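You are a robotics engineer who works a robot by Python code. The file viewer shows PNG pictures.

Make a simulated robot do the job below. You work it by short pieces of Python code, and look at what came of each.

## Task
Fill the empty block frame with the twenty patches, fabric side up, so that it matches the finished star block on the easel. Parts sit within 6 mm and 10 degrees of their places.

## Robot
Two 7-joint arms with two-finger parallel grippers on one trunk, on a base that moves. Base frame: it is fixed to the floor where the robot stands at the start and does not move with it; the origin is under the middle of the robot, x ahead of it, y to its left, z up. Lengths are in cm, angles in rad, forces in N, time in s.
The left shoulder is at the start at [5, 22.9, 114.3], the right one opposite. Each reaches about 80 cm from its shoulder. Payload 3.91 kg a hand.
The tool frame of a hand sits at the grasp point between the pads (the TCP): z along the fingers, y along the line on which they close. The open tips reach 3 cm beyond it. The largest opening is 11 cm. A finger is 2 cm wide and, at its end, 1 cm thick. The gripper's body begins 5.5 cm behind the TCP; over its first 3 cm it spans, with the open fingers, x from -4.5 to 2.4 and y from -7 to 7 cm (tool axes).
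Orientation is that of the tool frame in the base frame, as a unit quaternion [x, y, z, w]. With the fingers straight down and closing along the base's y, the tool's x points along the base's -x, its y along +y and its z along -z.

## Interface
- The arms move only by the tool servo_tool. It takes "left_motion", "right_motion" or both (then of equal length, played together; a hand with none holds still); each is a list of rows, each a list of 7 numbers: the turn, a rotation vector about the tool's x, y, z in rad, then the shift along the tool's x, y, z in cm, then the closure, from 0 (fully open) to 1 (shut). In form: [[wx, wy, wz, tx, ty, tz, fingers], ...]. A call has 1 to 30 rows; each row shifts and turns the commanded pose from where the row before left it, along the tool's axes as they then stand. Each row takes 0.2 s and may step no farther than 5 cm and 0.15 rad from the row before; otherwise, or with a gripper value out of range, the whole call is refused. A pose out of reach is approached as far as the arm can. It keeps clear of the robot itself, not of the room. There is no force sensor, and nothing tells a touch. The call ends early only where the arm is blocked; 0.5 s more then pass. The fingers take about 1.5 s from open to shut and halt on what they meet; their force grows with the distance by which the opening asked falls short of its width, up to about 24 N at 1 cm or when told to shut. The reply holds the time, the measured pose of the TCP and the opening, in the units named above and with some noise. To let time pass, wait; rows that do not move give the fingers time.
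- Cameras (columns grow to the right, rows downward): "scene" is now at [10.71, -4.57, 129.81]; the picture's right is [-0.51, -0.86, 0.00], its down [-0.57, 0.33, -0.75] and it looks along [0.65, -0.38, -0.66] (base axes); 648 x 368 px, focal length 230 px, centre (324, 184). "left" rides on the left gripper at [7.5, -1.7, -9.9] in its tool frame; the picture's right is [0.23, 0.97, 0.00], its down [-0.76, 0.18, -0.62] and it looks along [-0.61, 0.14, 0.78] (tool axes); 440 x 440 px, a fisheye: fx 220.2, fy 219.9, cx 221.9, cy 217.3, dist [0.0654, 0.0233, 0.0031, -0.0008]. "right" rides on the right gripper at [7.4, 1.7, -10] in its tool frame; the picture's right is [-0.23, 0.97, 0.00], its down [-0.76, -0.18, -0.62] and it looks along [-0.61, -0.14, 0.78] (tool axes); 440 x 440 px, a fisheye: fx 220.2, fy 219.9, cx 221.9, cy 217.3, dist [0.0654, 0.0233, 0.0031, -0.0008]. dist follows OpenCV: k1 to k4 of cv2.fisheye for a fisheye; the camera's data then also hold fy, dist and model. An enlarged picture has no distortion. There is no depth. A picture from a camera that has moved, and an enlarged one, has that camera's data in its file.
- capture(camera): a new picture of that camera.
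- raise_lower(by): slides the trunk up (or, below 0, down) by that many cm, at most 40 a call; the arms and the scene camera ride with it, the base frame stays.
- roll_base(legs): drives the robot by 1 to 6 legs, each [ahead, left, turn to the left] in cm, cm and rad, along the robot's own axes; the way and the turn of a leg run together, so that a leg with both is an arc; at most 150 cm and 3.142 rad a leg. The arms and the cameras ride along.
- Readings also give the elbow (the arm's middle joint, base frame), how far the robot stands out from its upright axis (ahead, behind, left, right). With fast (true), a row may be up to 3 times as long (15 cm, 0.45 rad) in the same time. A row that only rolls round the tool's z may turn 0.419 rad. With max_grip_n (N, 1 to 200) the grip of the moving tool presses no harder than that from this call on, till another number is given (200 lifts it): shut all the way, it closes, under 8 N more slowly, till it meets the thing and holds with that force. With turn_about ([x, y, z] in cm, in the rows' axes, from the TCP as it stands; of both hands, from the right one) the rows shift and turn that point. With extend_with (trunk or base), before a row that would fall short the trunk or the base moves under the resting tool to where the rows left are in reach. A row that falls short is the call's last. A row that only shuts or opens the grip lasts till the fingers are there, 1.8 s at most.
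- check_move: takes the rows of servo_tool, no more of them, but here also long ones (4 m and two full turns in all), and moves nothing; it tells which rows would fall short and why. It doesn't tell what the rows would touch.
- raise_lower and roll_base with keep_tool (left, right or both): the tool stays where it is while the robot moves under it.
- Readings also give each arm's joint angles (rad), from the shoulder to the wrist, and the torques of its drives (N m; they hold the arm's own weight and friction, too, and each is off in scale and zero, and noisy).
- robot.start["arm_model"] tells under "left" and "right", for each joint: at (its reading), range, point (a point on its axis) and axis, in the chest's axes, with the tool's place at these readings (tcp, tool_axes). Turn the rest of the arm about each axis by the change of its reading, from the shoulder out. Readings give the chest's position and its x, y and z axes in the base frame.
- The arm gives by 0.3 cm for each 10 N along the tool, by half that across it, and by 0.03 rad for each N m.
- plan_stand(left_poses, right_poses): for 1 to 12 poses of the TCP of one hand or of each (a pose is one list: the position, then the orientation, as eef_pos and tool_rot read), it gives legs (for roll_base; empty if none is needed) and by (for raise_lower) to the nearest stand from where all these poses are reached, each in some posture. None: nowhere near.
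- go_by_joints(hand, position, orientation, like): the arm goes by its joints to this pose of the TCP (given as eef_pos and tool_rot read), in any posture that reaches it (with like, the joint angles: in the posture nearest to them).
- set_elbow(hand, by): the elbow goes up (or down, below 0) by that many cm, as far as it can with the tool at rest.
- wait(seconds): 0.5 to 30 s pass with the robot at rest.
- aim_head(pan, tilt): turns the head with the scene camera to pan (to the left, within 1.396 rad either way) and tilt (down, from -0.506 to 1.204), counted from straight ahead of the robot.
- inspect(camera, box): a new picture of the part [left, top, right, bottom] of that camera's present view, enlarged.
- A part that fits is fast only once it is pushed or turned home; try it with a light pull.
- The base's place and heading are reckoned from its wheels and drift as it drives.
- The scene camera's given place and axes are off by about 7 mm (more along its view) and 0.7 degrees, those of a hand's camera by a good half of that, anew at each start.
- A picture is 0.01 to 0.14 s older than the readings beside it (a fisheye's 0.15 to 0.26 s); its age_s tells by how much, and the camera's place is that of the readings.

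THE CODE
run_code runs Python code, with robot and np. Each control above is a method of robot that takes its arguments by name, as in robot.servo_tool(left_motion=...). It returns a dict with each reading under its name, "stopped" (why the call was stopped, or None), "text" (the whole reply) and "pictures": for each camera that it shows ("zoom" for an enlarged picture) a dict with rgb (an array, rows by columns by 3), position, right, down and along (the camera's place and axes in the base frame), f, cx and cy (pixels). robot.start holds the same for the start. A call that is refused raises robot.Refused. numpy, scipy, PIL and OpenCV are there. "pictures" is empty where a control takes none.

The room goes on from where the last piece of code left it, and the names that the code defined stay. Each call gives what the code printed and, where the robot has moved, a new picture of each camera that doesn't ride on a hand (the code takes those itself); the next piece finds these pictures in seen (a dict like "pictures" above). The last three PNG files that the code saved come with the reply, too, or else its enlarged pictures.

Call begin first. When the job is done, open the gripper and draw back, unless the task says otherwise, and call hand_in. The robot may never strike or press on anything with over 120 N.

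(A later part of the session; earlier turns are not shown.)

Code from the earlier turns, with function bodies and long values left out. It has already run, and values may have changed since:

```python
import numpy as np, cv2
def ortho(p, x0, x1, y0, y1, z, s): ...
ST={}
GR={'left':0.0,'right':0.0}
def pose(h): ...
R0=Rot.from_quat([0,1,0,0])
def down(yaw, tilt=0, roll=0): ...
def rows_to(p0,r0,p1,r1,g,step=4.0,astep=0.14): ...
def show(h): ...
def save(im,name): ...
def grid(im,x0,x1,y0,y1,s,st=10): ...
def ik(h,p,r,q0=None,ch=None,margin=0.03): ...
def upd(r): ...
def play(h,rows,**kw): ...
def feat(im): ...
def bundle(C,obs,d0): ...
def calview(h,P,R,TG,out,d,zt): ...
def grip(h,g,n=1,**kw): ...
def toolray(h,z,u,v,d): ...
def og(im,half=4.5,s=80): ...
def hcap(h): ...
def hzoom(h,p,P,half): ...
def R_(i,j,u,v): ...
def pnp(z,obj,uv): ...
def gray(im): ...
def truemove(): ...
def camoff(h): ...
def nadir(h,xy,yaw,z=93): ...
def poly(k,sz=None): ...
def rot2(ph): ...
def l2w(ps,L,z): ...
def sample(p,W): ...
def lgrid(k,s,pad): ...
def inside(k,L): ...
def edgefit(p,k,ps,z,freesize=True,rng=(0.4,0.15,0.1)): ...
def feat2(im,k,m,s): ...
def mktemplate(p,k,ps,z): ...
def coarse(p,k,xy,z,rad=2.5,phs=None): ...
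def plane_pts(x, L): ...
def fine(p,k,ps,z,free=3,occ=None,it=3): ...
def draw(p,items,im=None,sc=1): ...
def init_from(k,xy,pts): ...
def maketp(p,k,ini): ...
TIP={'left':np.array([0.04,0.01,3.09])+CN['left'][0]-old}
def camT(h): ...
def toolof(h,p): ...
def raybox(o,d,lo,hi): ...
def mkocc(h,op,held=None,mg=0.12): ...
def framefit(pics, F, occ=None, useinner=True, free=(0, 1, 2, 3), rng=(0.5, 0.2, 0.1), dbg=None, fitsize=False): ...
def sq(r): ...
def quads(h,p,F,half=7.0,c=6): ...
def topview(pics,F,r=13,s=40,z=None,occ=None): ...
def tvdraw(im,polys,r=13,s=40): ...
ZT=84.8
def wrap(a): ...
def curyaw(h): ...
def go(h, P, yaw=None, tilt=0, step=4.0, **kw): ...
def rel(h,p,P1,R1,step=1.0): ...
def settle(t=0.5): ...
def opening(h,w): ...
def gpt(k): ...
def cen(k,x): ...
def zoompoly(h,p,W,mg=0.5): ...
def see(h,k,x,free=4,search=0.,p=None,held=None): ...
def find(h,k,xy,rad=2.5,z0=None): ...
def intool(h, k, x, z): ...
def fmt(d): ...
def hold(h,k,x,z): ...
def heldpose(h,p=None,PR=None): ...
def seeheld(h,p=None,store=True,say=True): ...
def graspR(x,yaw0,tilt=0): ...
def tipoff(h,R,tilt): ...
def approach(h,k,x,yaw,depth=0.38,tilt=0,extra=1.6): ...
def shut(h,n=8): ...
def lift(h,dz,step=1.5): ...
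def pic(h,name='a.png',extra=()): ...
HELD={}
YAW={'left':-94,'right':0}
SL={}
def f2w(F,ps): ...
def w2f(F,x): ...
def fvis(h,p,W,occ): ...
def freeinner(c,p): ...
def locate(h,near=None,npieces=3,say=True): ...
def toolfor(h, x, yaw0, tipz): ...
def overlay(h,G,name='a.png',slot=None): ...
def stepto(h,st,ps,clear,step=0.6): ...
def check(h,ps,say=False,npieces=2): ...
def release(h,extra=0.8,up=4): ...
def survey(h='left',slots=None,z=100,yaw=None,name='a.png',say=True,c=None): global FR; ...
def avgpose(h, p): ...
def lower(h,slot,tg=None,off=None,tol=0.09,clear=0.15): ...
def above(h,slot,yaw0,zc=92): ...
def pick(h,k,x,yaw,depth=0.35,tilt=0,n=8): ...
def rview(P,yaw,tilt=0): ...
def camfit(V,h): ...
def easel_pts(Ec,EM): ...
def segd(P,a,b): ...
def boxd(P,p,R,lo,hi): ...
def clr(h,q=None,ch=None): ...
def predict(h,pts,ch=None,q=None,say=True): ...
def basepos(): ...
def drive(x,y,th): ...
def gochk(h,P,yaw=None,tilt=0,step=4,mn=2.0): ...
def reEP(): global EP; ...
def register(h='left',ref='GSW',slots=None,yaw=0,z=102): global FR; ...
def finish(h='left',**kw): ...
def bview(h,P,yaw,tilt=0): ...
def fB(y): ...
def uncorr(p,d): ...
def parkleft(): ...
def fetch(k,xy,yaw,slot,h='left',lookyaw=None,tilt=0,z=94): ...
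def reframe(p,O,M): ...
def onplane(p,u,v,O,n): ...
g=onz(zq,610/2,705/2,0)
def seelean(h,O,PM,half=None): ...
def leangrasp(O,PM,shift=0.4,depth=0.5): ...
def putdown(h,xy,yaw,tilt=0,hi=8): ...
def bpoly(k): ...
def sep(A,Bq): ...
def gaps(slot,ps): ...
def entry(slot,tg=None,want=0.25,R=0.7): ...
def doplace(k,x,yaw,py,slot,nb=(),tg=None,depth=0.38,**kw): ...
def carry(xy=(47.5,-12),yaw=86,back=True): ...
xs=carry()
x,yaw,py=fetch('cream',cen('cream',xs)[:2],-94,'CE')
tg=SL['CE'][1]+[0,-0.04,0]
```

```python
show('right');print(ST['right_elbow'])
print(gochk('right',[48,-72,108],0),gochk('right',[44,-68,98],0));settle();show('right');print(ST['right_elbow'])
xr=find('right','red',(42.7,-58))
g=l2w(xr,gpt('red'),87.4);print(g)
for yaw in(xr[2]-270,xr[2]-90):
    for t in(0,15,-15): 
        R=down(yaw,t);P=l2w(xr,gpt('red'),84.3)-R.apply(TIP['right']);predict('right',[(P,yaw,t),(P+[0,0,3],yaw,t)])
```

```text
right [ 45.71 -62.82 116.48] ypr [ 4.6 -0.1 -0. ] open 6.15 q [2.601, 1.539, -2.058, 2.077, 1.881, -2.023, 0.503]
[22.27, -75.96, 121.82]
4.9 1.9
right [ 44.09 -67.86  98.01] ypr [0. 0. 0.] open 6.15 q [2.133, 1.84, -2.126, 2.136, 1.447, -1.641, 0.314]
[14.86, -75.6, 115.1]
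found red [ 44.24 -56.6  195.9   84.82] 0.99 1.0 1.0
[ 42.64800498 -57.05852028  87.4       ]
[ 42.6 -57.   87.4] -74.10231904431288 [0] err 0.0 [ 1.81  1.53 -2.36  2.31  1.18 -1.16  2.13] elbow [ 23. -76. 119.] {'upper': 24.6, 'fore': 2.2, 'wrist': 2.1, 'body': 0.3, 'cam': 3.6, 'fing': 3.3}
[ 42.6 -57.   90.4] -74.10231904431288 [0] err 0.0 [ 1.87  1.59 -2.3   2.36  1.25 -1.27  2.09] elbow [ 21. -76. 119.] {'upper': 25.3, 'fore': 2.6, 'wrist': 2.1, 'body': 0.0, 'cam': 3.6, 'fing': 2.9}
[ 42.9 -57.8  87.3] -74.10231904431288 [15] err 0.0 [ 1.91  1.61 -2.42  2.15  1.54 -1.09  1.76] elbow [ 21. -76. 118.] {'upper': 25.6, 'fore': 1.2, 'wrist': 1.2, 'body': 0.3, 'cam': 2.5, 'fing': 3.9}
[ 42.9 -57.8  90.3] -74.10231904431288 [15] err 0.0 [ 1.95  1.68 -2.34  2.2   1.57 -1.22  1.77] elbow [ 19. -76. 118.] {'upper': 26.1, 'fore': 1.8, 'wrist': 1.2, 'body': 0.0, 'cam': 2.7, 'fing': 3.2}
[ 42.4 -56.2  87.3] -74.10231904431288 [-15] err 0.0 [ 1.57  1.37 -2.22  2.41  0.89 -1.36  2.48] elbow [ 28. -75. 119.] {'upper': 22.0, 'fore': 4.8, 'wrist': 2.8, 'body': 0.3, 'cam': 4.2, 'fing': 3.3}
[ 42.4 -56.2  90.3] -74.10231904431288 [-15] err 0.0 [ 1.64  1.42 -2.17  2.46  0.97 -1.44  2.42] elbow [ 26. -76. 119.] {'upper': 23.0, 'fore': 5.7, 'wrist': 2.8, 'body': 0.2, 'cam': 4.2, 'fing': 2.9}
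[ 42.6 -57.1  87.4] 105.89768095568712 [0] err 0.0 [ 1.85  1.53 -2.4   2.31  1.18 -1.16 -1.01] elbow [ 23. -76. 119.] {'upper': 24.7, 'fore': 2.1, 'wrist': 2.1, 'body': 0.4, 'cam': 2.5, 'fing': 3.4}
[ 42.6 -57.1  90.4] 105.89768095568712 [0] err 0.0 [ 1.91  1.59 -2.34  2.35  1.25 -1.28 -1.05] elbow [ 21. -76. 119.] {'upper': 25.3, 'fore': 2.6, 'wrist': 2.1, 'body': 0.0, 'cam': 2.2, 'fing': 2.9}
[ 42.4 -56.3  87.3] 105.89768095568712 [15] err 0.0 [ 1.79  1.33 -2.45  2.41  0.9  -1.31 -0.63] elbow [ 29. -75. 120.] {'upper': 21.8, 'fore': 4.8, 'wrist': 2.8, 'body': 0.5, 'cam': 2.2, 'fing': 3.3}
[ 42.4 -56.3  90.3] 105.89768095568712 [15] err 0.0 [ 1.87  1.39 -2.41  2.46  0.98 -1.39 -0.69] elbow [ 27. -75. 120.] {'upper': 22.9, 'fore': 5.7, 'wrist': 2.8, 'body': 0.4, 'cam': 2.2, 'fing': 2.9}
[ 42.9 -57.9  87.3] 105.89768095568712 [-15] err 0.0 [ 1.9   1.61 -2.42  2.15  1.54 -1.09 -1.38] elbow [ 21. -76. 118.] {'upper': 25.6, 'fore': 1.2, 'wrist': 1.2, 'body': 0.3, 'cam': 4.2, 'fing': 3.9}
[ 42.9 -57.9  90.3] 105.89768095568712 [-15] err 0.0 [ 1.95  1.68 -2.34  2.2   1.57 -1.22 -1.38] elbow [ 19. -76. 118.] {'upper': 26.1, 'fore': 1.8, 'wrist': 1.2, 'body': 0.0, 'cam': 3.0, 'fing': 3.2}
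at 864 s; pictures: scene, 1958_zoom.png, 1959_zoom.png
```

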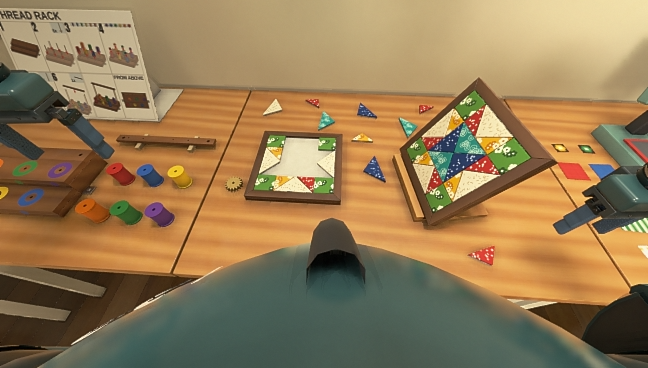

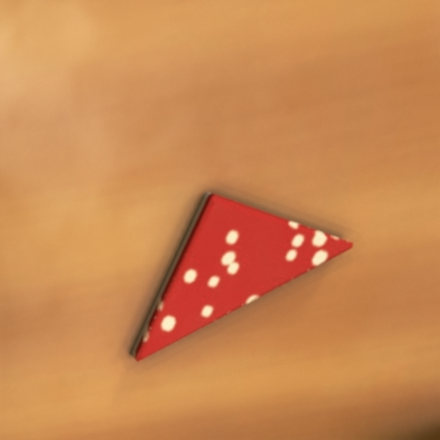

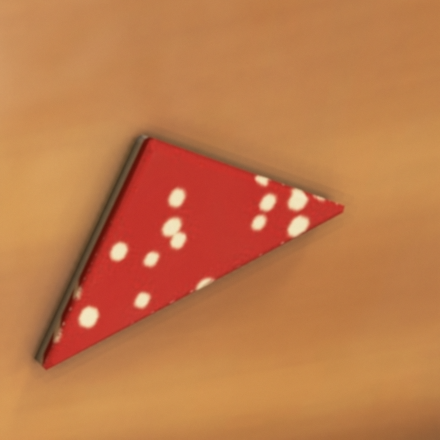

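```python
def drag(h,k,x,dxy,yaw,tilt,press=0.12,op=1.2):
    opening(h,op);R=down(yaw,tilt)
    edge=TIP[h]+[0.95*(1 if tilt<0 else -1 if tilt>0 else 0),0,0]
    c=cen(k,x);P=c-R.apply(edge)
    print('clear',gochk(h,P+[0,0,3],yaw,tilt,2),gochk(h,P+[0,0,0.8],yaw,tilt,1));settle()
    y,sc,fr,z=see(h,k,x,4,search=0.6);print(y[:4].round(2),round(sc,2),round(fr,2))
    if sc<0.8: raise RuntimeError('no match')
    rel(h,z,cen(k,y)-R.apply(edge)-[0,0,press],R,0.4);settle()
    P,Rr=pose(h);play(h,rows_to(P,Rr,P+np.r_[dxy,0],Rr,GR[h],0.6));settle()
    lift(h,3);opening(h,11.05)
    return cen(k,y)[:2]+dxy
c=drag('right','red',xr,np.array([1.5,-12.]),0,-15)
print(gochk('right',[c[0]+1,c[1]-2,95],-30));settle()
xr=find('right','red',c);pic('right');
```

```text
clear 2.5 2.8
[ 44.09 -56.38 195.76  84.77] 1.0 0.76
3.9
found red [ 45.12 -66.89  53.04  82.36] 0.33 0.2 1.0
Traceback (most recent call last):
  File "code80", line 15, in <module>
    xr=find('right','red',c);pic('right');
RuntimeError: poor match
at 882 s; pictures: scene, 1966_zoom.png, 1976_zoom.png, 1977_zoom.png
```

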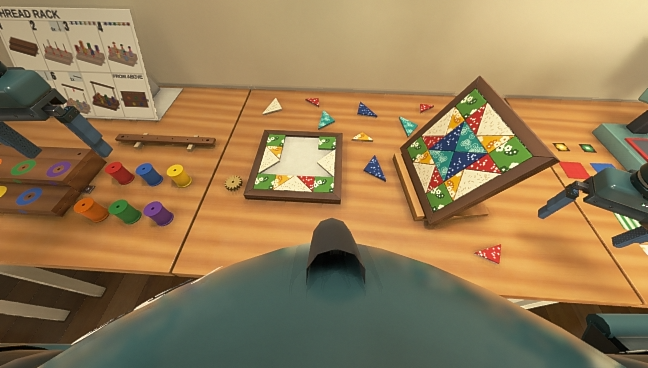

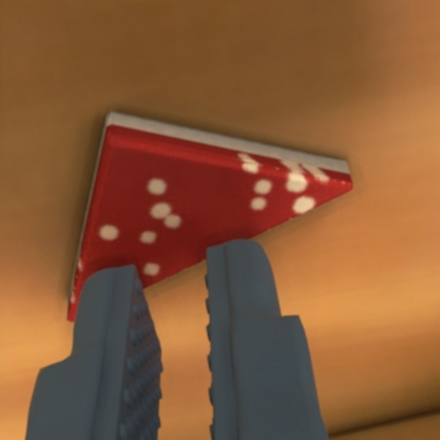

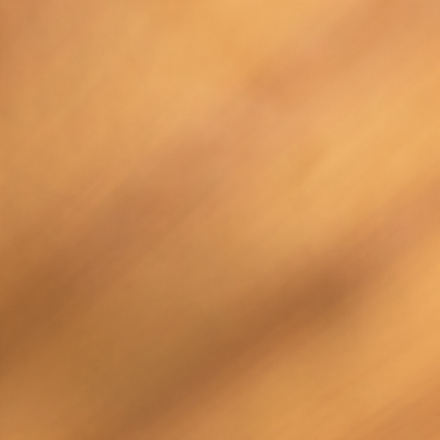

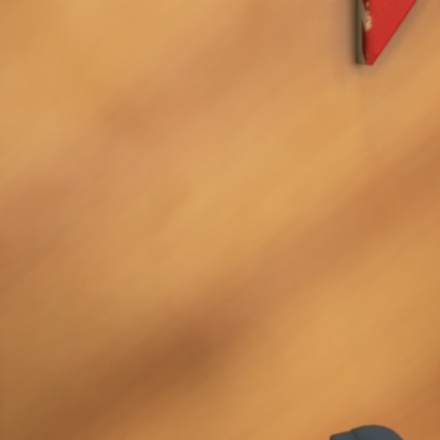

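```python
print(gochk('right',[43,-68,97],0));settle()
xr=find('right','red',(43,-58.7))
for yaw in(xr[2]-270,xr[2]-90):
    R=down(yaw,0);P=l2w(xr,gpt('red'),84.3)-R.apply(TIP['right']);predict('right',[(P,yaw),(P+[0,0,3],yaw)])
print(l2w(xr,poly('red'),0).round(1))
```

```text
3.0
found red [ 44.38 -57.77 195.4   84.85] 0.97 1.0 1.0
[ 42.8 -58.2  87.4] -74.60041527712002 [] err 0.0 [ 1.44  1.57 -1.96  2.29  1.2  -1.19  2.08] elbow [ 22. -76. 118.] {'upper': 25.0, 'fore': 2.0, 'wrist': 2.0, 'body': 0.5, 'cam': 3.5, 'fing': 3.9}
[ 42.8 -58.2  90.4] -74.60041527712002 [] err 0.0 [ 1.49  1.61 -1.91  2.34  1.28 -1.28  2.05] elbow [ 21. -76. 119.] {'upper': 25.5, 'fore': 2.4, 'wrist': 2.0, 'body': 0.1, 'cam': 3.5, 'fing': 3.1}
[ 42.8 -58.3  87.4] 105.39958472287998 [] err 0.0 [ 1.44  1.57 -1.97  2.29  1.21 -1.19 -1.07] elbow [ 22. -76. 118.] {'upper': 25.0, 'fore': 2.0, 'wrist': 2.0, 'body': 0.5, 'cam': 2.7, 'fing': 3.9}
[ 42.8 -58.3  90.4] 105.39958472287998 [] err 0.0 [ 1.5   1.62 -1.91  2.34  1.28 -1.28 -1.09] elbow [ 21. -76. 119.] {'upper': 25.6, 'fore': 2.4, 'wrist': 2.0, 'body': 0.1, 'cam': 2.4, 'fing': 3.1}
[[ 41.2 -58.7   0. ]
 [ 45.3 -61.    0. ]
 [ 43.5 -54.5   0. ]]
at 884 s; pictures: scene, 1982_zoom.png, 1983_zoom.png
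```

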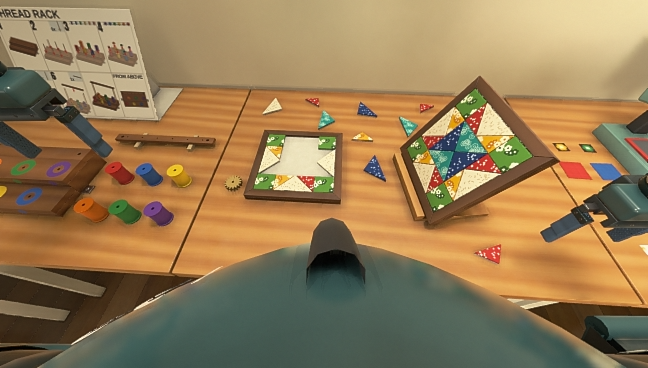

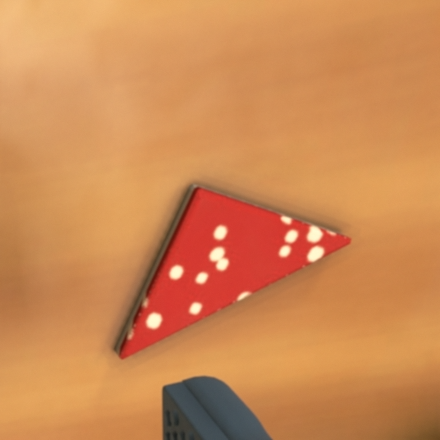

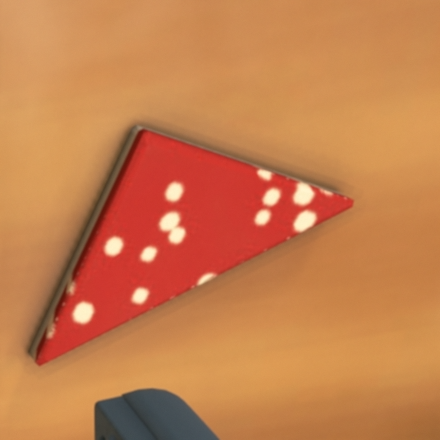

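```python
c=drag('right','red',xr,np.array([1.5,-11.]),0,-15,press=0.3)
print(gochk('right',[44,-70,97],0));settle()
p=hcap('right');B=(34,54,-76,-50);im,_=ortho(p,*B,ZT,25);save(grid(im,*B,25,5),'a.png')
xr=find('right','red',c)
```

```text
clear 3.3 2.7
[ 44.46 -57.82 195.26  84.85] 1.0 0.78
2.9
found red [ 44.   -67.31  13.36  84.9 ] 0.57 0.51 1.0
Traceback (most recent call last):
  File "code82", line 5, in <module>
    xr=find('right','red',c)
RuntimeError: poor match
at 902 s; pictures: scene, a.png
```

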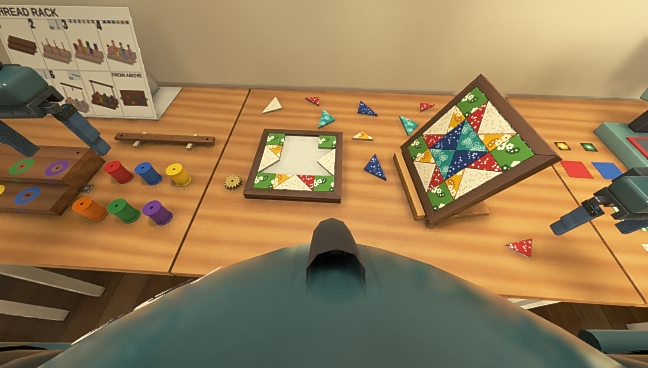

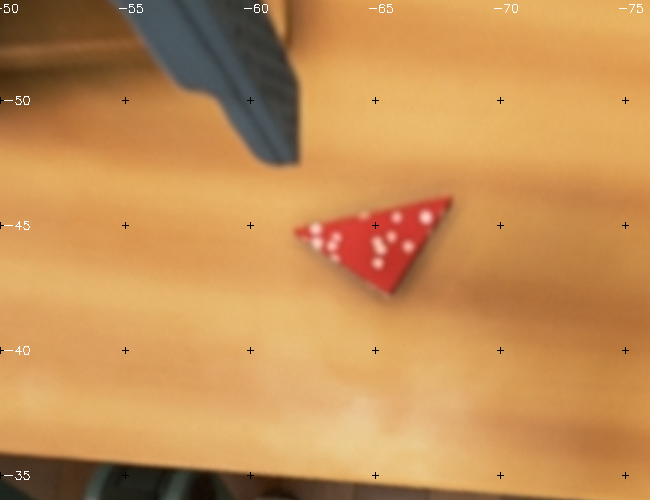

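```python
xr=find('right','red',(44.4,-65.1))
for yaw in(xr[2]-270,xr[2]-90):
    R=down(yaw,0);P=l2w(xr,gpt('red'),84.3)-R.apply(TIP['right']);predict('right',[(P,yaw),(P+[0,0,3],yaw),(P+[0,-6,6],yaw)])
```

```text
found red [ 45.55 -64.84 192.12  84.87] 0.97 1.0 1.0
[ 43.9 -65.1  87.4] -77.88087539807506 [] err 0.0 [ 1.36  1.67 -1.83  2.12  1.33 -1.17  1.84] elbow [ 19. -76. 119.] {'upper': 26.2, 'fore': 2.8, 'wrist': 2.8, 'body': 4.3, 'cam': 3.1, 'fing': 3.7}
[ 43.9 -65.1  90.4] -77.88087539807506 [] err 0.0 [ 1.4   1.71 -1.77  2.16  1.38 -1.26  1.82] elbow [ 18. -76. 119.] {'upper': 26.6, 'fore': 3.6, 'wrist': 2.8, 'body': 2.8, 'cam': 2.9, 'fing': 4.1}
[ 43.9 -71.1  93.4] -77.88087539807506 [] err 0.0 [ 1.45  1.79 -1.69  2.03  1.49 -1.34  1.58] elbow [ 15. -76. 119.] {'upper': 27.3, 'fore': 9.0, 'wrist': 7.4, 'body': 6.8, 'cam': 4.2, 'fing': 9.0}
[ 43.9 -65.2  87.4] 102.11912460192494 [] err 0.0 [ 1.31  1.67 -1.79  2.12  1.33 -1.16 -1.3 ] elbow [ 19. -76. 119.] {'upper': 26.2, 'fore': 2.9, 'wrist': 2.8, 'body': 3.2, 'cam': 6.9, 'fing': 3.7}
[ 43.9 -65.2  90.4] 102.11912460192494 [] err 0.0 [ 1.36  1.71 -1.73  2.16  1.39 -1.25 -1.32] elbow [ 18. -76. 119.] {'upper': 26.6, 'fore': 3.6, 'wrist': 2.8, 'body': 1.6, 'cam': 6.5, 'fing': 4.1}
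[ 43.9 -71.2  93.4] 102.11912460192494 [] err 0.0 [ 1.41  1.79 -1.66  2.03  1.49 -1.33 -1.56] elbow [ 15. -76. 120.] {'upper': 27.3, 'fore': 9.1, 'wrist': 7.5, 'body': 5.5, 'cam': 12.3, 'fing': 9.1}
at 902 s; pictures: 2005_zoom.png, 2006_zoom.png
```

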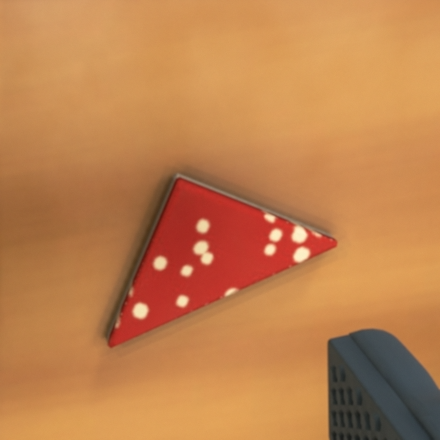

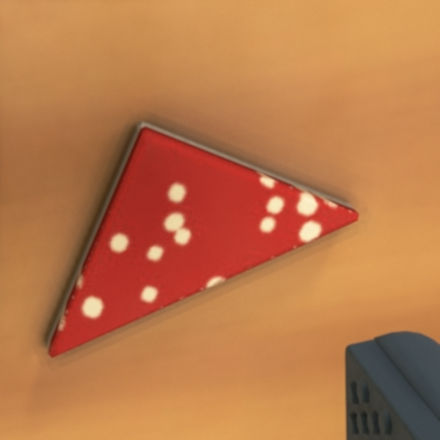

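```python
def drive(x,y,th):
    b=basepos();d=rot2(-np.degrees(b[2]))@(np.array([x,y])-b[:2]);dt=th-b[2]
    legs=[[float(d[0]),float(d[1]),0.0]] if np.linalg.norm(d)>1 else []
    if abs(dt)>0.03: legs.append([0,0,float(dt)])
    if not legs: return
    r=upd(robot.roll_base(legs=legs))
    for h in YAW: YAW[h]+=np.degrees(basepos()[2]-b[2]);YAW[h]=curyaw(h)
    print('base',basepos(),'chest z',ST['chest position'][2])
    if r.get('stopped') or ST['short']: raise RuntimeError('base stopped')
print(gochk('right',[44,-74,92],0),gochk('right',[44,-74,91],-78),gochk('right',[43.9,-65.1,90.2],-78,step=2));settle()
pick('right','red',xr,-78,depth=0.66,n=10)
print(gochk('right',[45,-75,91],-78,step=2),gochk('right',[52,-75,96],10));settle();seeheld('right')
print(gochk('right',[55,-73,114],15,step=3),gochk('right',[55,-62,116],25,step=3),gochk('right',[53,-47,116],30,step=3));seeheld('right')
print(gochk('right',[48,-30,116],60,step=3),gochk('right',[47.5,-13,108],70,step=3))
xs=putdown('right',(47.5,-12),70)
print(gochk('right',[47,-14,110],70),gochk('right',[48,-30,117],45),gochk('right',[51,-54,117],10))
x,yaw,py=fetch('red',cen('red',xs)[:2],-110,'RW')
```

```text
5.1 4.7 2.7
  to go [ 0.25 -0.11 -1.6 ] deg 0.4 sc 1.00 z 84.78
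  to go [-0.01  0.02 -0.93] deg 0.2 sc 1.00 z 84.88
  to go [-0.02  0.03 -0.03] deg 0.2 sc 1.00 z 84.73
  held x 0.10 y -0.01 depth 0.67 ang -89.71 ta 0.20 tb 0.26 sc 1.00 0.96 open 3.28
  held x 0.10 y -0.02 depth 0.66 ang -89.70 ta 0.24 tb 0.24 sc 1.00 0.96 open 3.28
3.4 7.2
  held x 0.11 y -0.02 depth 0.67 ang -89.71 ta 0.11 tb 0.13 sc 0.99 0.96 open 3.28
7.0 6.0 6.0
  held x 0.11 y -0.02 depth 0.67 ang -89.72 ta -0.14 tb 0.08 sc 1.00 0.96 open 3.28
11.6 14.5
  clear 13.8 12.5
  top above rest 1.20
  top above rest -0.01
  lies at [ 46.25 -11.68 -20.25  84.72] 1.0
13.9 15.5 6.9
found red [ 46.24 -11.62 339.97  84.75] 0.98 1.0 1.0
grasp yaw -110 place yaw -229
at 947 s; pictures: scene, 2058_zoom.png, 2066_zoom.png, 2067_zoom.png
```

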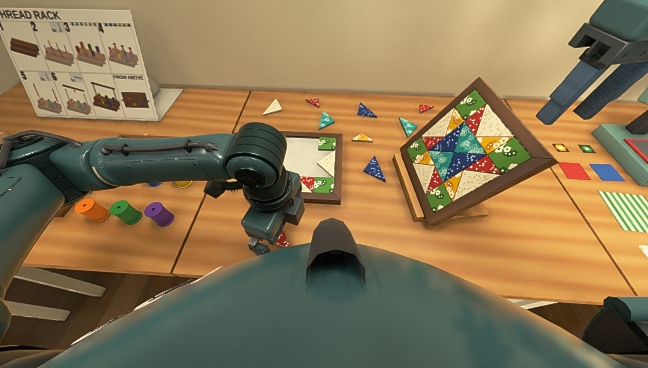

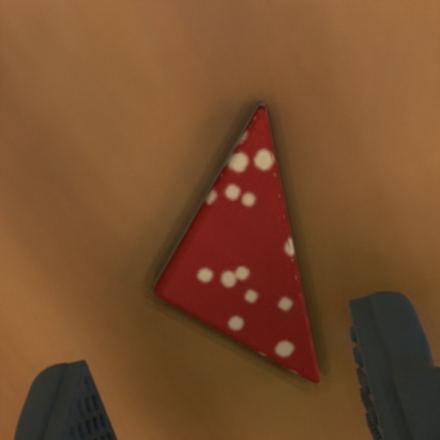

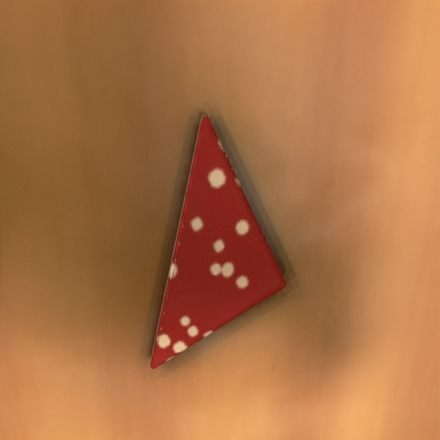

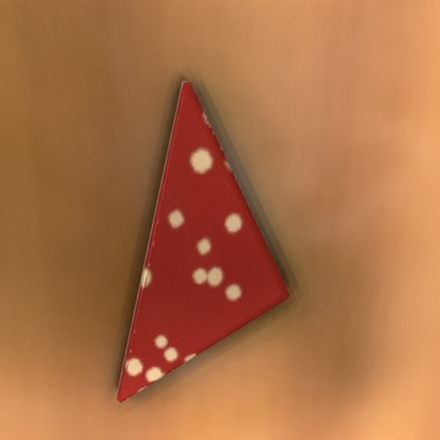

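```python
x,yaw,py=fetch('red',cen('red',xs)[:2],70,'RW')
doplace('red',x,yaw,py,'RW',['CW','GSW','YW'])
x,yaw,py=fetch('yellow',(78.7,-34),-90,'YE')
```

```text
found red [ 46.21 -11.68 339.92  84.7 ] 0.97 1.0 1.0
grasp yaw 70 place yaw -49
entry offset [ 0.18 -0.52] {'GSW': 0.25, 'YS': 0.41, 'CW': 0.26} | final {'rim': 0.13, 'GSW': 0.07, 'YS': 0.38, 'CW': 0.01, 'YW': 0.59}
  to go [-0.04  0.14 -1.49] deg 0.1 sc 1.00 z 84.70
  to go [ 0.03  0.03 -0.72] deg 0.1 sc 1.00 z 84.78
  to go [ 0.03  0.04 -0.07] deg 0.1 sc 1.00 z 84.71
  to go [0.03 0.04 0.04] deg 0.1 sc 1.00 z 84.65
  held x -0.06 y -0.03 depth 0.41 ang -89.99 ta 0.36 tb 0.31 sc 1.00 1.00 open 3.32
  held x -0.06 y -0.03 depth 0.41 ang -89.98 ta 0.38 tb 0.31 sc 1.00 1.00 open 3.32
left [65.99 -9.12 90.86] ypr [-49.2  -0.1   0.2] open 3.32 q [1.239, 0.553, -1.395, 1.543, 1.288, -1.559, 0.127]
  held x -0.05 y -0.03 depth 0.43 ang -89.96 ta 0.52 tb 0.36 sc 1.00 1.00 open 3.32
  frame [ 69.01 -15.47  -4.51  86.07] e 0.010 [(0, 1, 43, 0.001), (0, 2, 87, -0.0)]
    GSW [-0.    0.01  0.06  0.  ]
    CS [ 0.01 -0.01  0.03 -0.04]
    RS [0.01 0.03 0.05 0.02]
  off [0.04 0.06] 0.3 deg; tips 1.74 top 2.16 tilt 0.5 0.4 | F [ 69.01 -15.47  -4.51  86.07] {'GSW': [-0.0, 0.01], 'CS': [0.01, -0.01], 'RS': [0.01, 0.03]}
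  off [-0.1   0.05] -0.2 deg; tips 0.77 top 1.17 tilt 0.5 0.2 | F [ 69.09 -15.47  -4.38  86.07] {'GSW': [-0.0, 0.01], 'CS': [0.01, -0.01]}
  off [0.07 0.09] -0.1 deg; tips 0.12 top 0.52 tilt 0.5 0.4 | F [ 69.07 -15.48  -4.52  86.1 ] {'GSW': [-0.01, 0.01], 'CS': [0.01, -0.0]}
  off [ 0.01 -0.08] -0.2 deg; tips 0.14 top 0.55 tilt 0.4 0.3 | F [ 69.06 -15.36  -4.46  86.05] {'GSW': [-0.0, 0.01], 'CS': [0.01, -0.01]}
lined up: True
frame [ 68.93 -15.47  -4.57  86.14] e 0.011 257
   RW from nominal [-0.08  0.03] 0.2 deg; moved [-0.02 -0.05]; dz 0.04 tilt 0.0 -0.2 sc 1.00 vis 1.00
   CW from nominal [-0.04 -0.07] -0.0 deg; moved [ 0.01 -0.  ]; dz -0.04 tilt -0.1 -0.0 sc 0.99 vis 1.00
   GSW from nominal [-0.02  0.02] -0.6 deg; moved [-0.  0.]; dz 0.02 tilt -0.1 0.1 sc 1.00 vis 1.00
   YW from nominal [0.1  0.16] 0.3 deg; moved [0.02 0.01]; dz 0.09 tilt 0.1 0.2 sc 1.00 vis 1.00
  (model: end pose short by 5.6)
!! left hand out of reach, approached as far as the arm can: row 7 (row 7: joint 2 at its end (1 is at the shoulder); short by 1.0 cm and 0.052 rad)
Traceback (most recent call last):
  File "code85", line 4, in <module>
    x,yaw,py=fetch('yellow',(78.7,-34),-90,'YE')
             ~~~~~^^^^^^^^^^^^^^^^^^^^^^^^^^^^^^
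  File "code56", line 6, in fetch
    opening(h,11.05);gochk(h,[xy[0]+o[0],xy[1]+o[1],z],ly);settle()
                     ~~~~~^^^^^^^^^^^^^^^^^^^^^^^^^^^^^^^^
  File "code49", line 9, in gochk
    go(h,P,yaw,tilt,step);return min(worst,min(clr(h).values()))
    ~~^^^^^^^^^^^^^^^^^^^
RuntimeError: move ended early
at 983 s; pictures: scene, b.png, a.png
```

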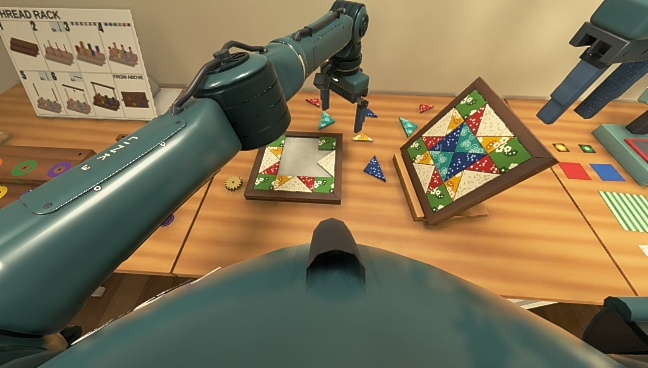

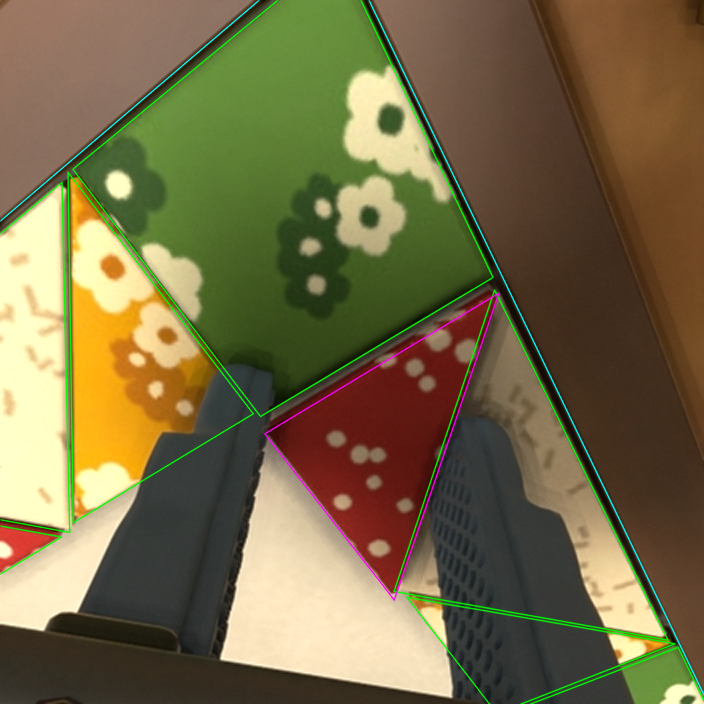

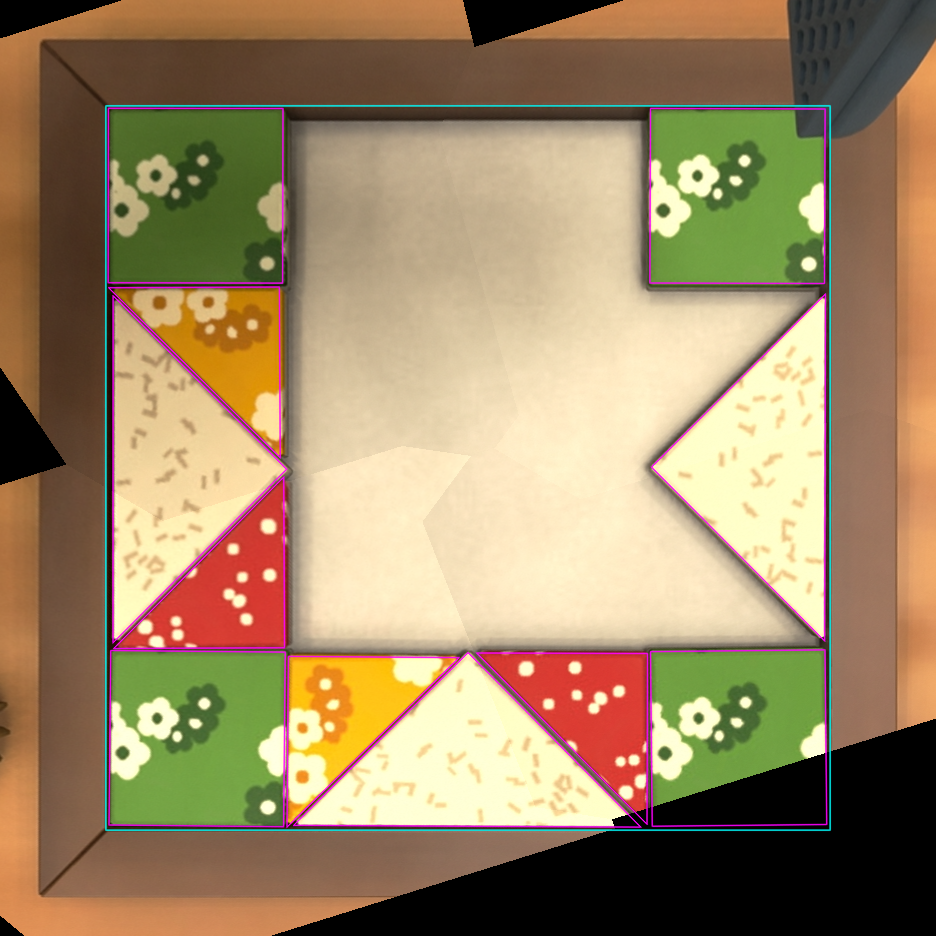

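```python
gochk('left',[66,-10,104],0);parkleft()
drive(22.5,-46,0.0);show('right')
upd(robot.raise_lower(by=-4))
print(gochk('right',[70,-78,109],5),gochk('right',[86,-68,96],30,-15));settle();show('right')
p=hcap('right')
B=(74,104,-76,-44);im,_=ortho(p,*B,ZT,24);save(grid(im,*B,24,5),'a.png')
xr=find('right','red',(94,-58.5))
print(l2w(xr,poly('red'),0).round(1))
```

```text
(model: end pose short by 11.2)
base [ 2.237e+01 -4.647e+01 -2.200e-02] chest z 119.92
right [ 57.55 -78.23 117.01] ypr [ 9.9 -0.1  0.1] open 4.71 q [1.899, 1.215, -1.396, 2.026, 1.901, -1.943, 0.691]
14.1 6.7
right [ 86.04 -68.01  95.79] ypr [ 30.1 -15.3  -0.3] open 4.71 q [1.48, 0.504, -1.471, 1.04, 1.473, -1.314, -0.016]
found red [ 88.89 -59.93   3.57  86.19] 0.43 0.55 0.09
Traceback (most recent call last):
  File "code86", line 8, in <module>
    xr=find('right','red',(94,-58.5))
RuntimeError: poor match
at 995 s; pictures: scene, a.png
```

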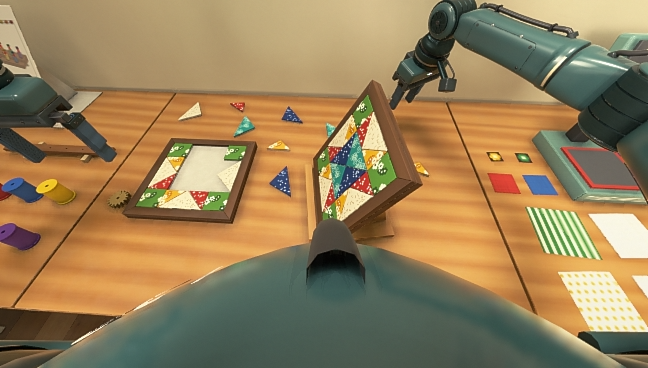

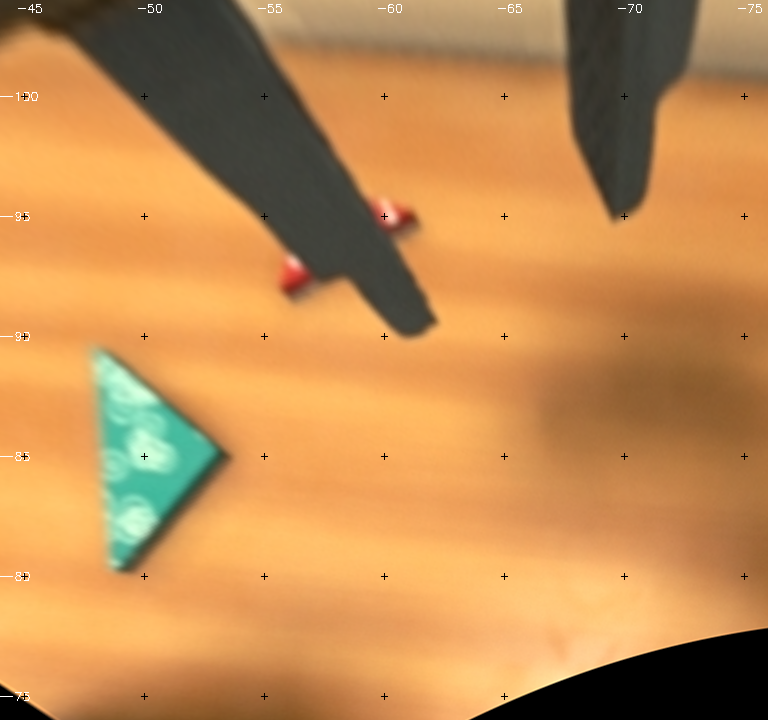

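```python
opening('right',11.05)
print(gochk('right',[89,-64,94],35,-25));settle();show('right');print(clr('right'))
xr=find('right','red',(94.4,-58))
print(l2w(xr,poly('red'),0).round(1))
for yaw,t in((35,-30),(35,-25),(45,-35),(25,-25)):
    R=down(yaw,t);P=cen('red',xr)-R.apply(TIP['right']+[.95,0,0]);predict('right',[(P,yaw,t),(P+[-8,-9,0],yaw,t)])
```

```text
6.2
right [ 89.01 -63.84  94.14] ypr [ 34.9 -24.8  -0.3] open 11.0 q [1.41, 0.435, -1.421, 0.977, 1.445, -1.124, -0.11]
{'upper': 13.2, 'fore': 8.2, 'wrist': 7.5, 'body': 6.2, 'cam': 8.2, 'fing': 10.9}
found red [ 93.5  -58.33  31.03  84.85] 0.98 1.0 1.0
[[ 96.4 -56.6   0. ]
 [ 91.8 -55.5   0. ]
 [ 95.2 -61.2   0. ]]
[ 93.8 -58.2  88. ] 35 [-30] err 0.0 [ 1.33  0.06 -1.36  0.37  1.5  -0.93 -0.41] elbow [ 57. -70. 110.] {'upper': 4.7, 'fore': 2.2, 'wrist': 7.0, 'body': 9.3, 'cam': 8.0, 'fing': 14.5}
[ 85.8 -67.2  88. ] 35 [-30] err 0.0 [ 1.25  0.62 -1.41  1.19  1.38 -0.93 -0.08] elbow [ 52. -86. 108.] {'upper': 15.7, 'fore': 9.3, 'wrist': 9.2, 'body': 7.8, 'cam': 10.2, 'fing': 9.4}
[ 94.1 -58.   88. ] 35 [-25] err 0.7 [ 1.38 -0.07 -1.47  0.13  1.65 -0.98 -0.51] elbow [ 57. -66. 111.] {'upper': 1.7, 'fore': 0.4, 'wrist': 7.1, 'body': 9.1, 'cam': 8.2, 'fing': 14.2}
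[ 86.1 -67.   88. ] 35 [-25] err 5.5 [ 1.38  0.06 -1.36  0.06  1.66 -1.23 -0.73] elbow [ 57. -70. 111.] {'upper': 5.2, 'fore': 6.2, 'wrist': 13.0, 'body': 12.1, 'cam': 13.3, 'fing': 13.3}
[ 93.7 -58.5  87.9] 45 [-35] err 0.0 [ 1.3   0.1  -1.26  0.37  1.6  -0.91 -0.71] elbow [ 57. -71. 109.] {'upper': 5.4, 'fore': 4.2, 'wrist': 8.4, 'body': 10.1, 'cam': 9.0, 'fing': 14.6}
[ 85.7 -67.5  87.9] 45 [-35] err 0.0 [ 1.18  0.64 -1.31  1.17  1.5  -0.89 -0.4 ] elbow [ 51. -87. 107.] {'upper': 16.1, 'fore': 11.8, 'wrist': 11.4, 'body': 8.3, 'cam': 11.6, 'fing': 9.2}
[ 94. -58.  88.] 25 [-25] err 0.3 [ 1.37 -0.09 -1.41  0.13  1.48 -0.97 -0.28] elbow [ 57. -65. 111.] {'upper': 1.2, 'fore': -0.6, 'wrist': 6.5, 'body': 9.6, 'cam': 6.4, 'fing': 14.8}
[ 86. -67.  88.] 25 [-25] err 6.1 [ 1.38  0.03 -1.3   0.06  1.51 -1.21 -0.51] elbow [ 57. -69. 111.] {'upper': 4.7, 'fore': 5.7, 'wrist': 12.0, 'body': 12.0, 'cam': 11.5, 'fing': 14.2}
at 997 s; pictures: scene, 2172_zoom.png, 2173_zoom.png
```

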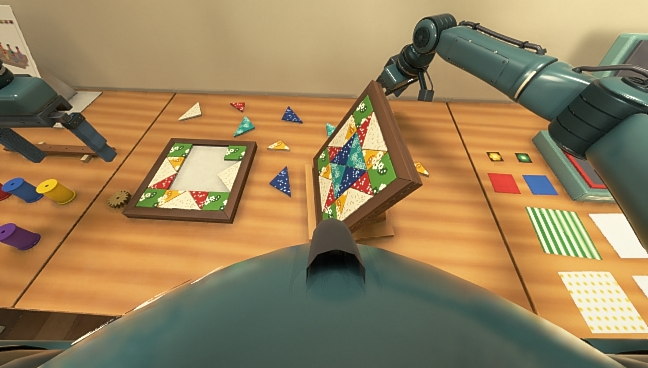

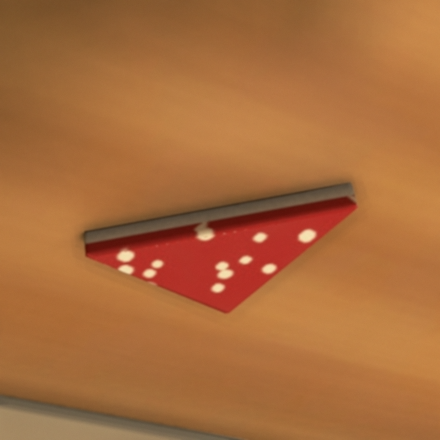

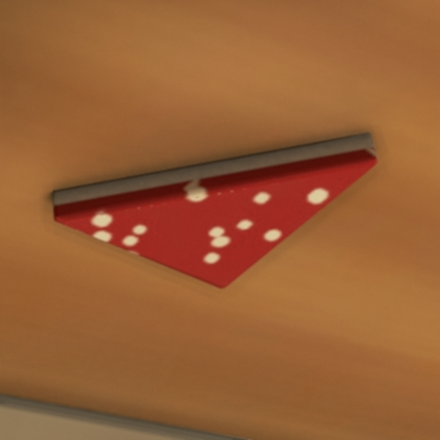

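```python
print(gochk('right',[90,-62,92],40,-38))
c=drag('right','red',xr,np.array([-13,-13.]),40,-38,press=0.3)
print(gochk('right',[84,-69,98],20));settle()
p=hcap('right');B=(68,100,-80,-50);im,_=ortho(p,*B,ZT,24);save(grid(im,*B,24,5),'a.png')
```

```text
6.6
Traceback (most recent call last):
  File "code88", line 3, in <module>
    c=drag('right','red',xr,np.array([-13,-13.]),40,-38,press=0.3)
  File "code80", line 6, in drag
    print('clear',gochk(h,P+[0,0,3],yaw,tilt,2),gochk(h,P+[0,0,0.8],yaw,tilt,1));settle()
                                                ~~~~~^^^^^^^^^^^^^^^^^^^^^^^^^^
  File "code49", line 7, in gochk
    if min(c.values())<mn: raise RuntimeError('too near the easel %s at %.2f'%(c,a))
                           ^^^^^^^^^^^^^^^^^^^^^^^^^^^^^^^^^^^^^^^^^^^^^^^^^^^^^^^^^
RuntimeError: too near the easel {'upper': 2.5, 'fore': 1.2, 'wrist': 7.5, 'body': 8.3, 'cam': 7.6, 'fing': 13.2} at 0.50
at 1004 s; pictures: scene
```

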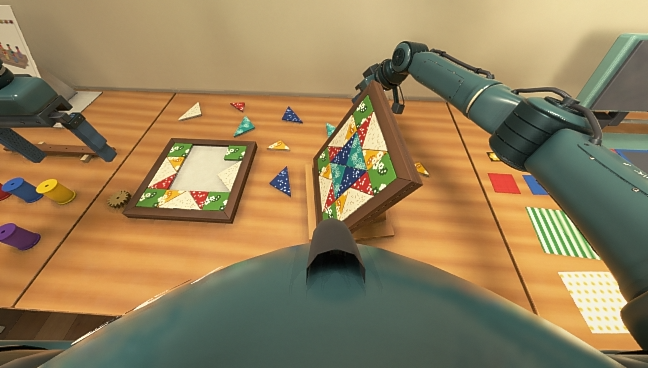

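```python
show('right');print(ST['right_elbow'],ST['chest position'],clr('right'))
R=down(40,-38);P=cen('red',xr)-R.apply(TIP['right']+[.95,0,0])
predict('right',[(P+[0,0,2],40,-38),(P+[0,0,1],40,-38),(P,40,-38),(P+[-4,-4,0],40,-38)])
```

```text
right [ 93.65 -58.38  90.88] ypr [ 39.8 -37.9   0.5] open 1.2 q [1.302, 0.241, -1.307, 0.679, 1.504, -0.867, -0.401]
[56.53, -75.4, 108.65] [22.36, -46.53, 116.59] {'upper': 8.6, 'fore': 5.0, 'wrist': 7.0, 'body': 8.5, 'cam': 8.8, 'fing': 13.5}
[ 93.5 -58.5  89.9] 40 [-38] err 0.0 [ 1.29  0.23 -1.31  0.66  1.5  -0.85 -0.42] elbow [ 56. -75. 108.] {'upper': 8.3, 'fore': 4.9, 'wrist': 7.0, 'body': 8.9, 'cam': 8.5, 'fing': 13.8}
[ 93.5 -58.5  88.9] 40 [-38] err 0.0 [ 1.27  0.22 -1.3   0.63  1.51 -0.83 -0.45] elbow [ 56. -75. 108.] {'upper': 8.0, 'fore': 4.9, 'wrist': 7.1, 'body': 9.2, 'cam': 8.1, 'fing': 14.0}
[ 93.5 -58.5  87.9] 40 [-38] err 0.0 [ 1.26  0.21 -1.3   0.6   1.52 -0.82 -0.47] elbow [ 56. -75. 108.] {'upper': 7.5, 'fore': 4.9, 'wrist': 7.3, 'body': 9.6, 'cam': 7.8, 'fing': 14.3}
[ 89.5 -62.5  87.9] 40 [-38] err 0.0 [ 1.21  0.47 -1.33  1.    1.44 -0.81 -0.29] elbow [ 53. -82. 107.] {'upper': 13.0, 'fore': 7.9, 'wrist': 7.9, 'body': 8.5, 'cam': 7.7, 'fing': 11.4}
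at 1004 s; pictures: none, as the robot has not moved
```

```python
def gochk(h,P,yaw=None,tilt=0,step=4,mn=2.0):
    yaw=curyaw(h) if yaw is None else yaw
    p0,r0=pose(h);y0=curyaw(h);t0=(r0*R0.inv()).as_euler('ZYX',degrees=True)[1]
    q=np.array(ST[h+'_joint angles']);n=int(max(2,np.linalg.norm(np.array(P)-p0)/4,abs(yaw-y0)/25));worst=99
    for a in np.linspace(0,1,n+1)[1:]:
        q,e=ik(h,p0+a*(np.array(P)-p0),down(y0+a*(yaw-y0),t0+a*(tilt-t0)),q,margin=0.005);c=clr(h,q);worst=min(worst,min(c.values()))
        if min(c.values())<mn: raise RuntimeError('too near the easel %s at %.2f'%(c,a))
    if e>0.5: print('  (model: end pose short by %.1f)'%e)
    go(h,P,yaw,tilt,step);return min(worst,min(clr(h).values()))
c=drag('right','red',xr,np.array([-13,-13.]),40,-38,press=0.3)
print(gochk('right',[84,-69,98],20));settle()
p=hcap('right');B=(68,100,-80,-50);im,_=ortho(p,*B,ZT,24);save(grid(im,*B,24,5),'a.png')
```

```text
clear 5.0 4.9
[ 93.54 -58.38  30.96  84.91] 0.97 0.98
6.2
at 1021 s; pictures: scene, a.png
```

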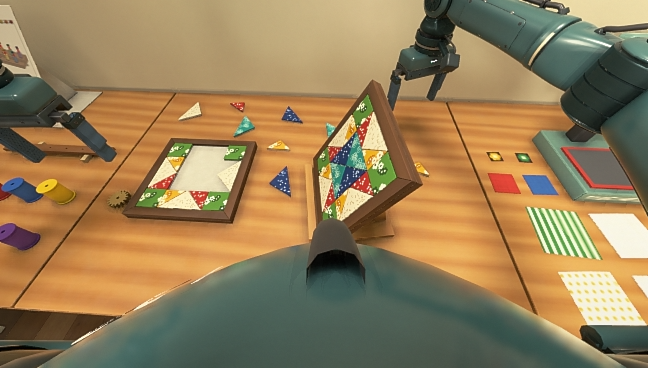

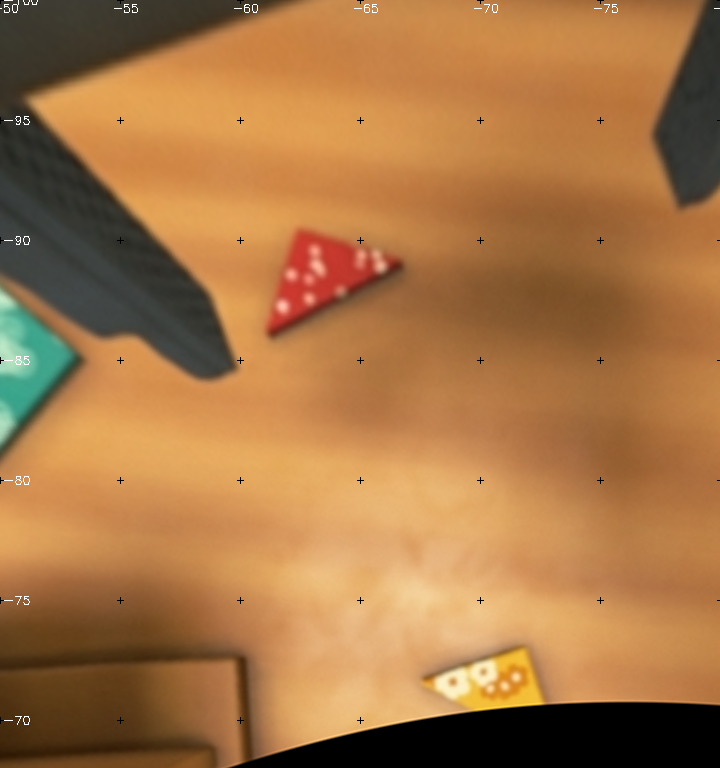

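```python
xr=find('right','red',(88.6,-63.5))
c=drag('right','red',xr,np.array([-6,-7.]),40,-25,press=0.35)
print(gochk('right',[83,-71,97],20));settle()
p=hcap('right');B=(68,100,-80,-50);im,_=ortho(p,*B,ZT,24);save(grid(im,*B,24,5),'a.png')
xr=find('right','red',c,3.5)
```

```text
found red [ 87.7  -63.84  28.28  84.8 ] 0.99 1.0 1.0
clear 5.5 7.1
[ 87.57 -63.91  28.2   84.69] 0.99 0.83
7.4
found red [ 84.96 -67.74 286.67  84.51] 0.37 0.33 1.0
Traceback (most recent call last):
  File "code91", line 6, in <module>
    xr=find('right','red',c,3.5)
RuntimeError: poor match
at 1039 s; pictures: scene, a.png
```

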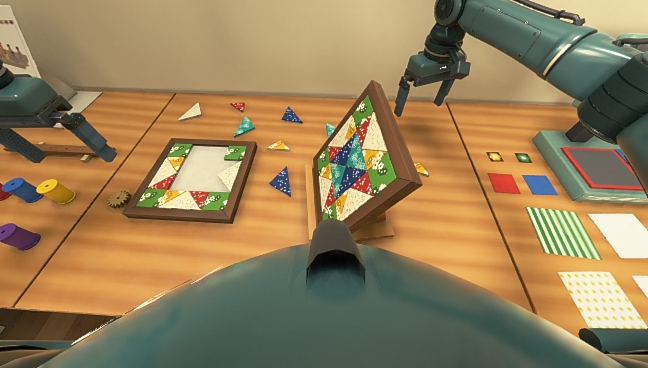

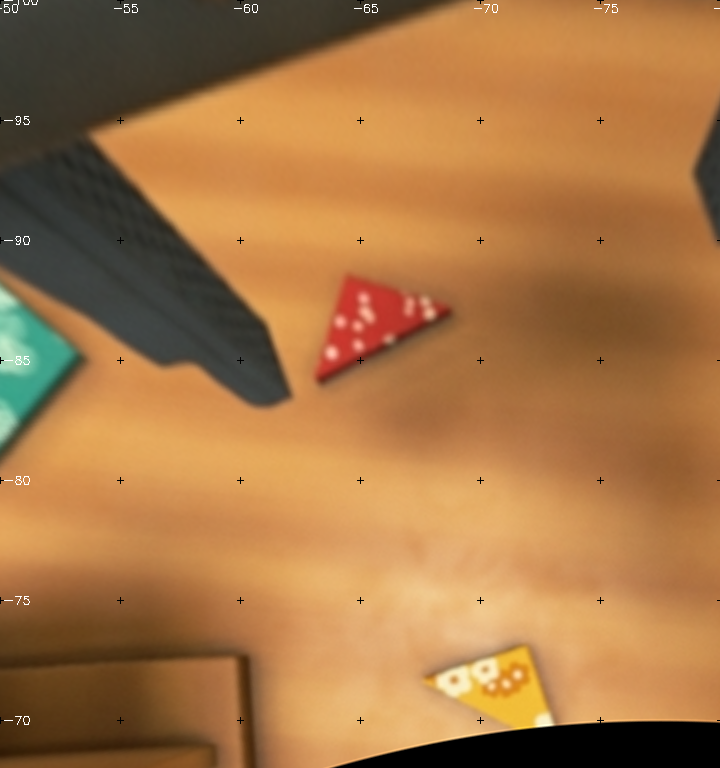

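```python
print(gochk('right',[80,-73,97],20))
b=basepos();drive(b[0]+2.2,b[1],b[2])
print(gochk('right',[84,-70,96],60),gochk('right',[84,-69,94],118));settle()
xr=find('right','red',(86.7,-65.4))
P=l2w(xr,gpt('red'),87.2);predict('right',[(P+[0,0,3],118),(P,118)]);
```

```text
7.9
base [ 2.429e+01 -4.665e+01 -2.000e-02] chest z 116.44
6.6 6.9
found red [ 85.6  -65.89  28.    84.91] 0.99 1.0 1.0
[ 87.1 -65.1  90.2] 118 [] err 0.0 [ 1.42  0.25 -1.49  0.71  1.44 -1.49 -1.62] elbow [ 59. -76. 112.] {'upper': 9.3, 'fore': 6.1, 'wrist': 8.5, 'body': 8.6, 'cam': 14.1, 'fing': 10.6}
[ 87.1 -65.1  87.2] 118 [] err 0.0 [ 1.37  0.23 -1.5   0.66  1.43 -1.44 -1.65] elbow [ 59. -75. 111.] {'upper': 8.4, 'fore': 5.2, 'wrist': 8.5, 'body': 9.7, 'cam': 14.4, 'fing': 10.4}
at 1045 s; pictures: scene, 2224_zoom.png, 2225_zoom.png
```

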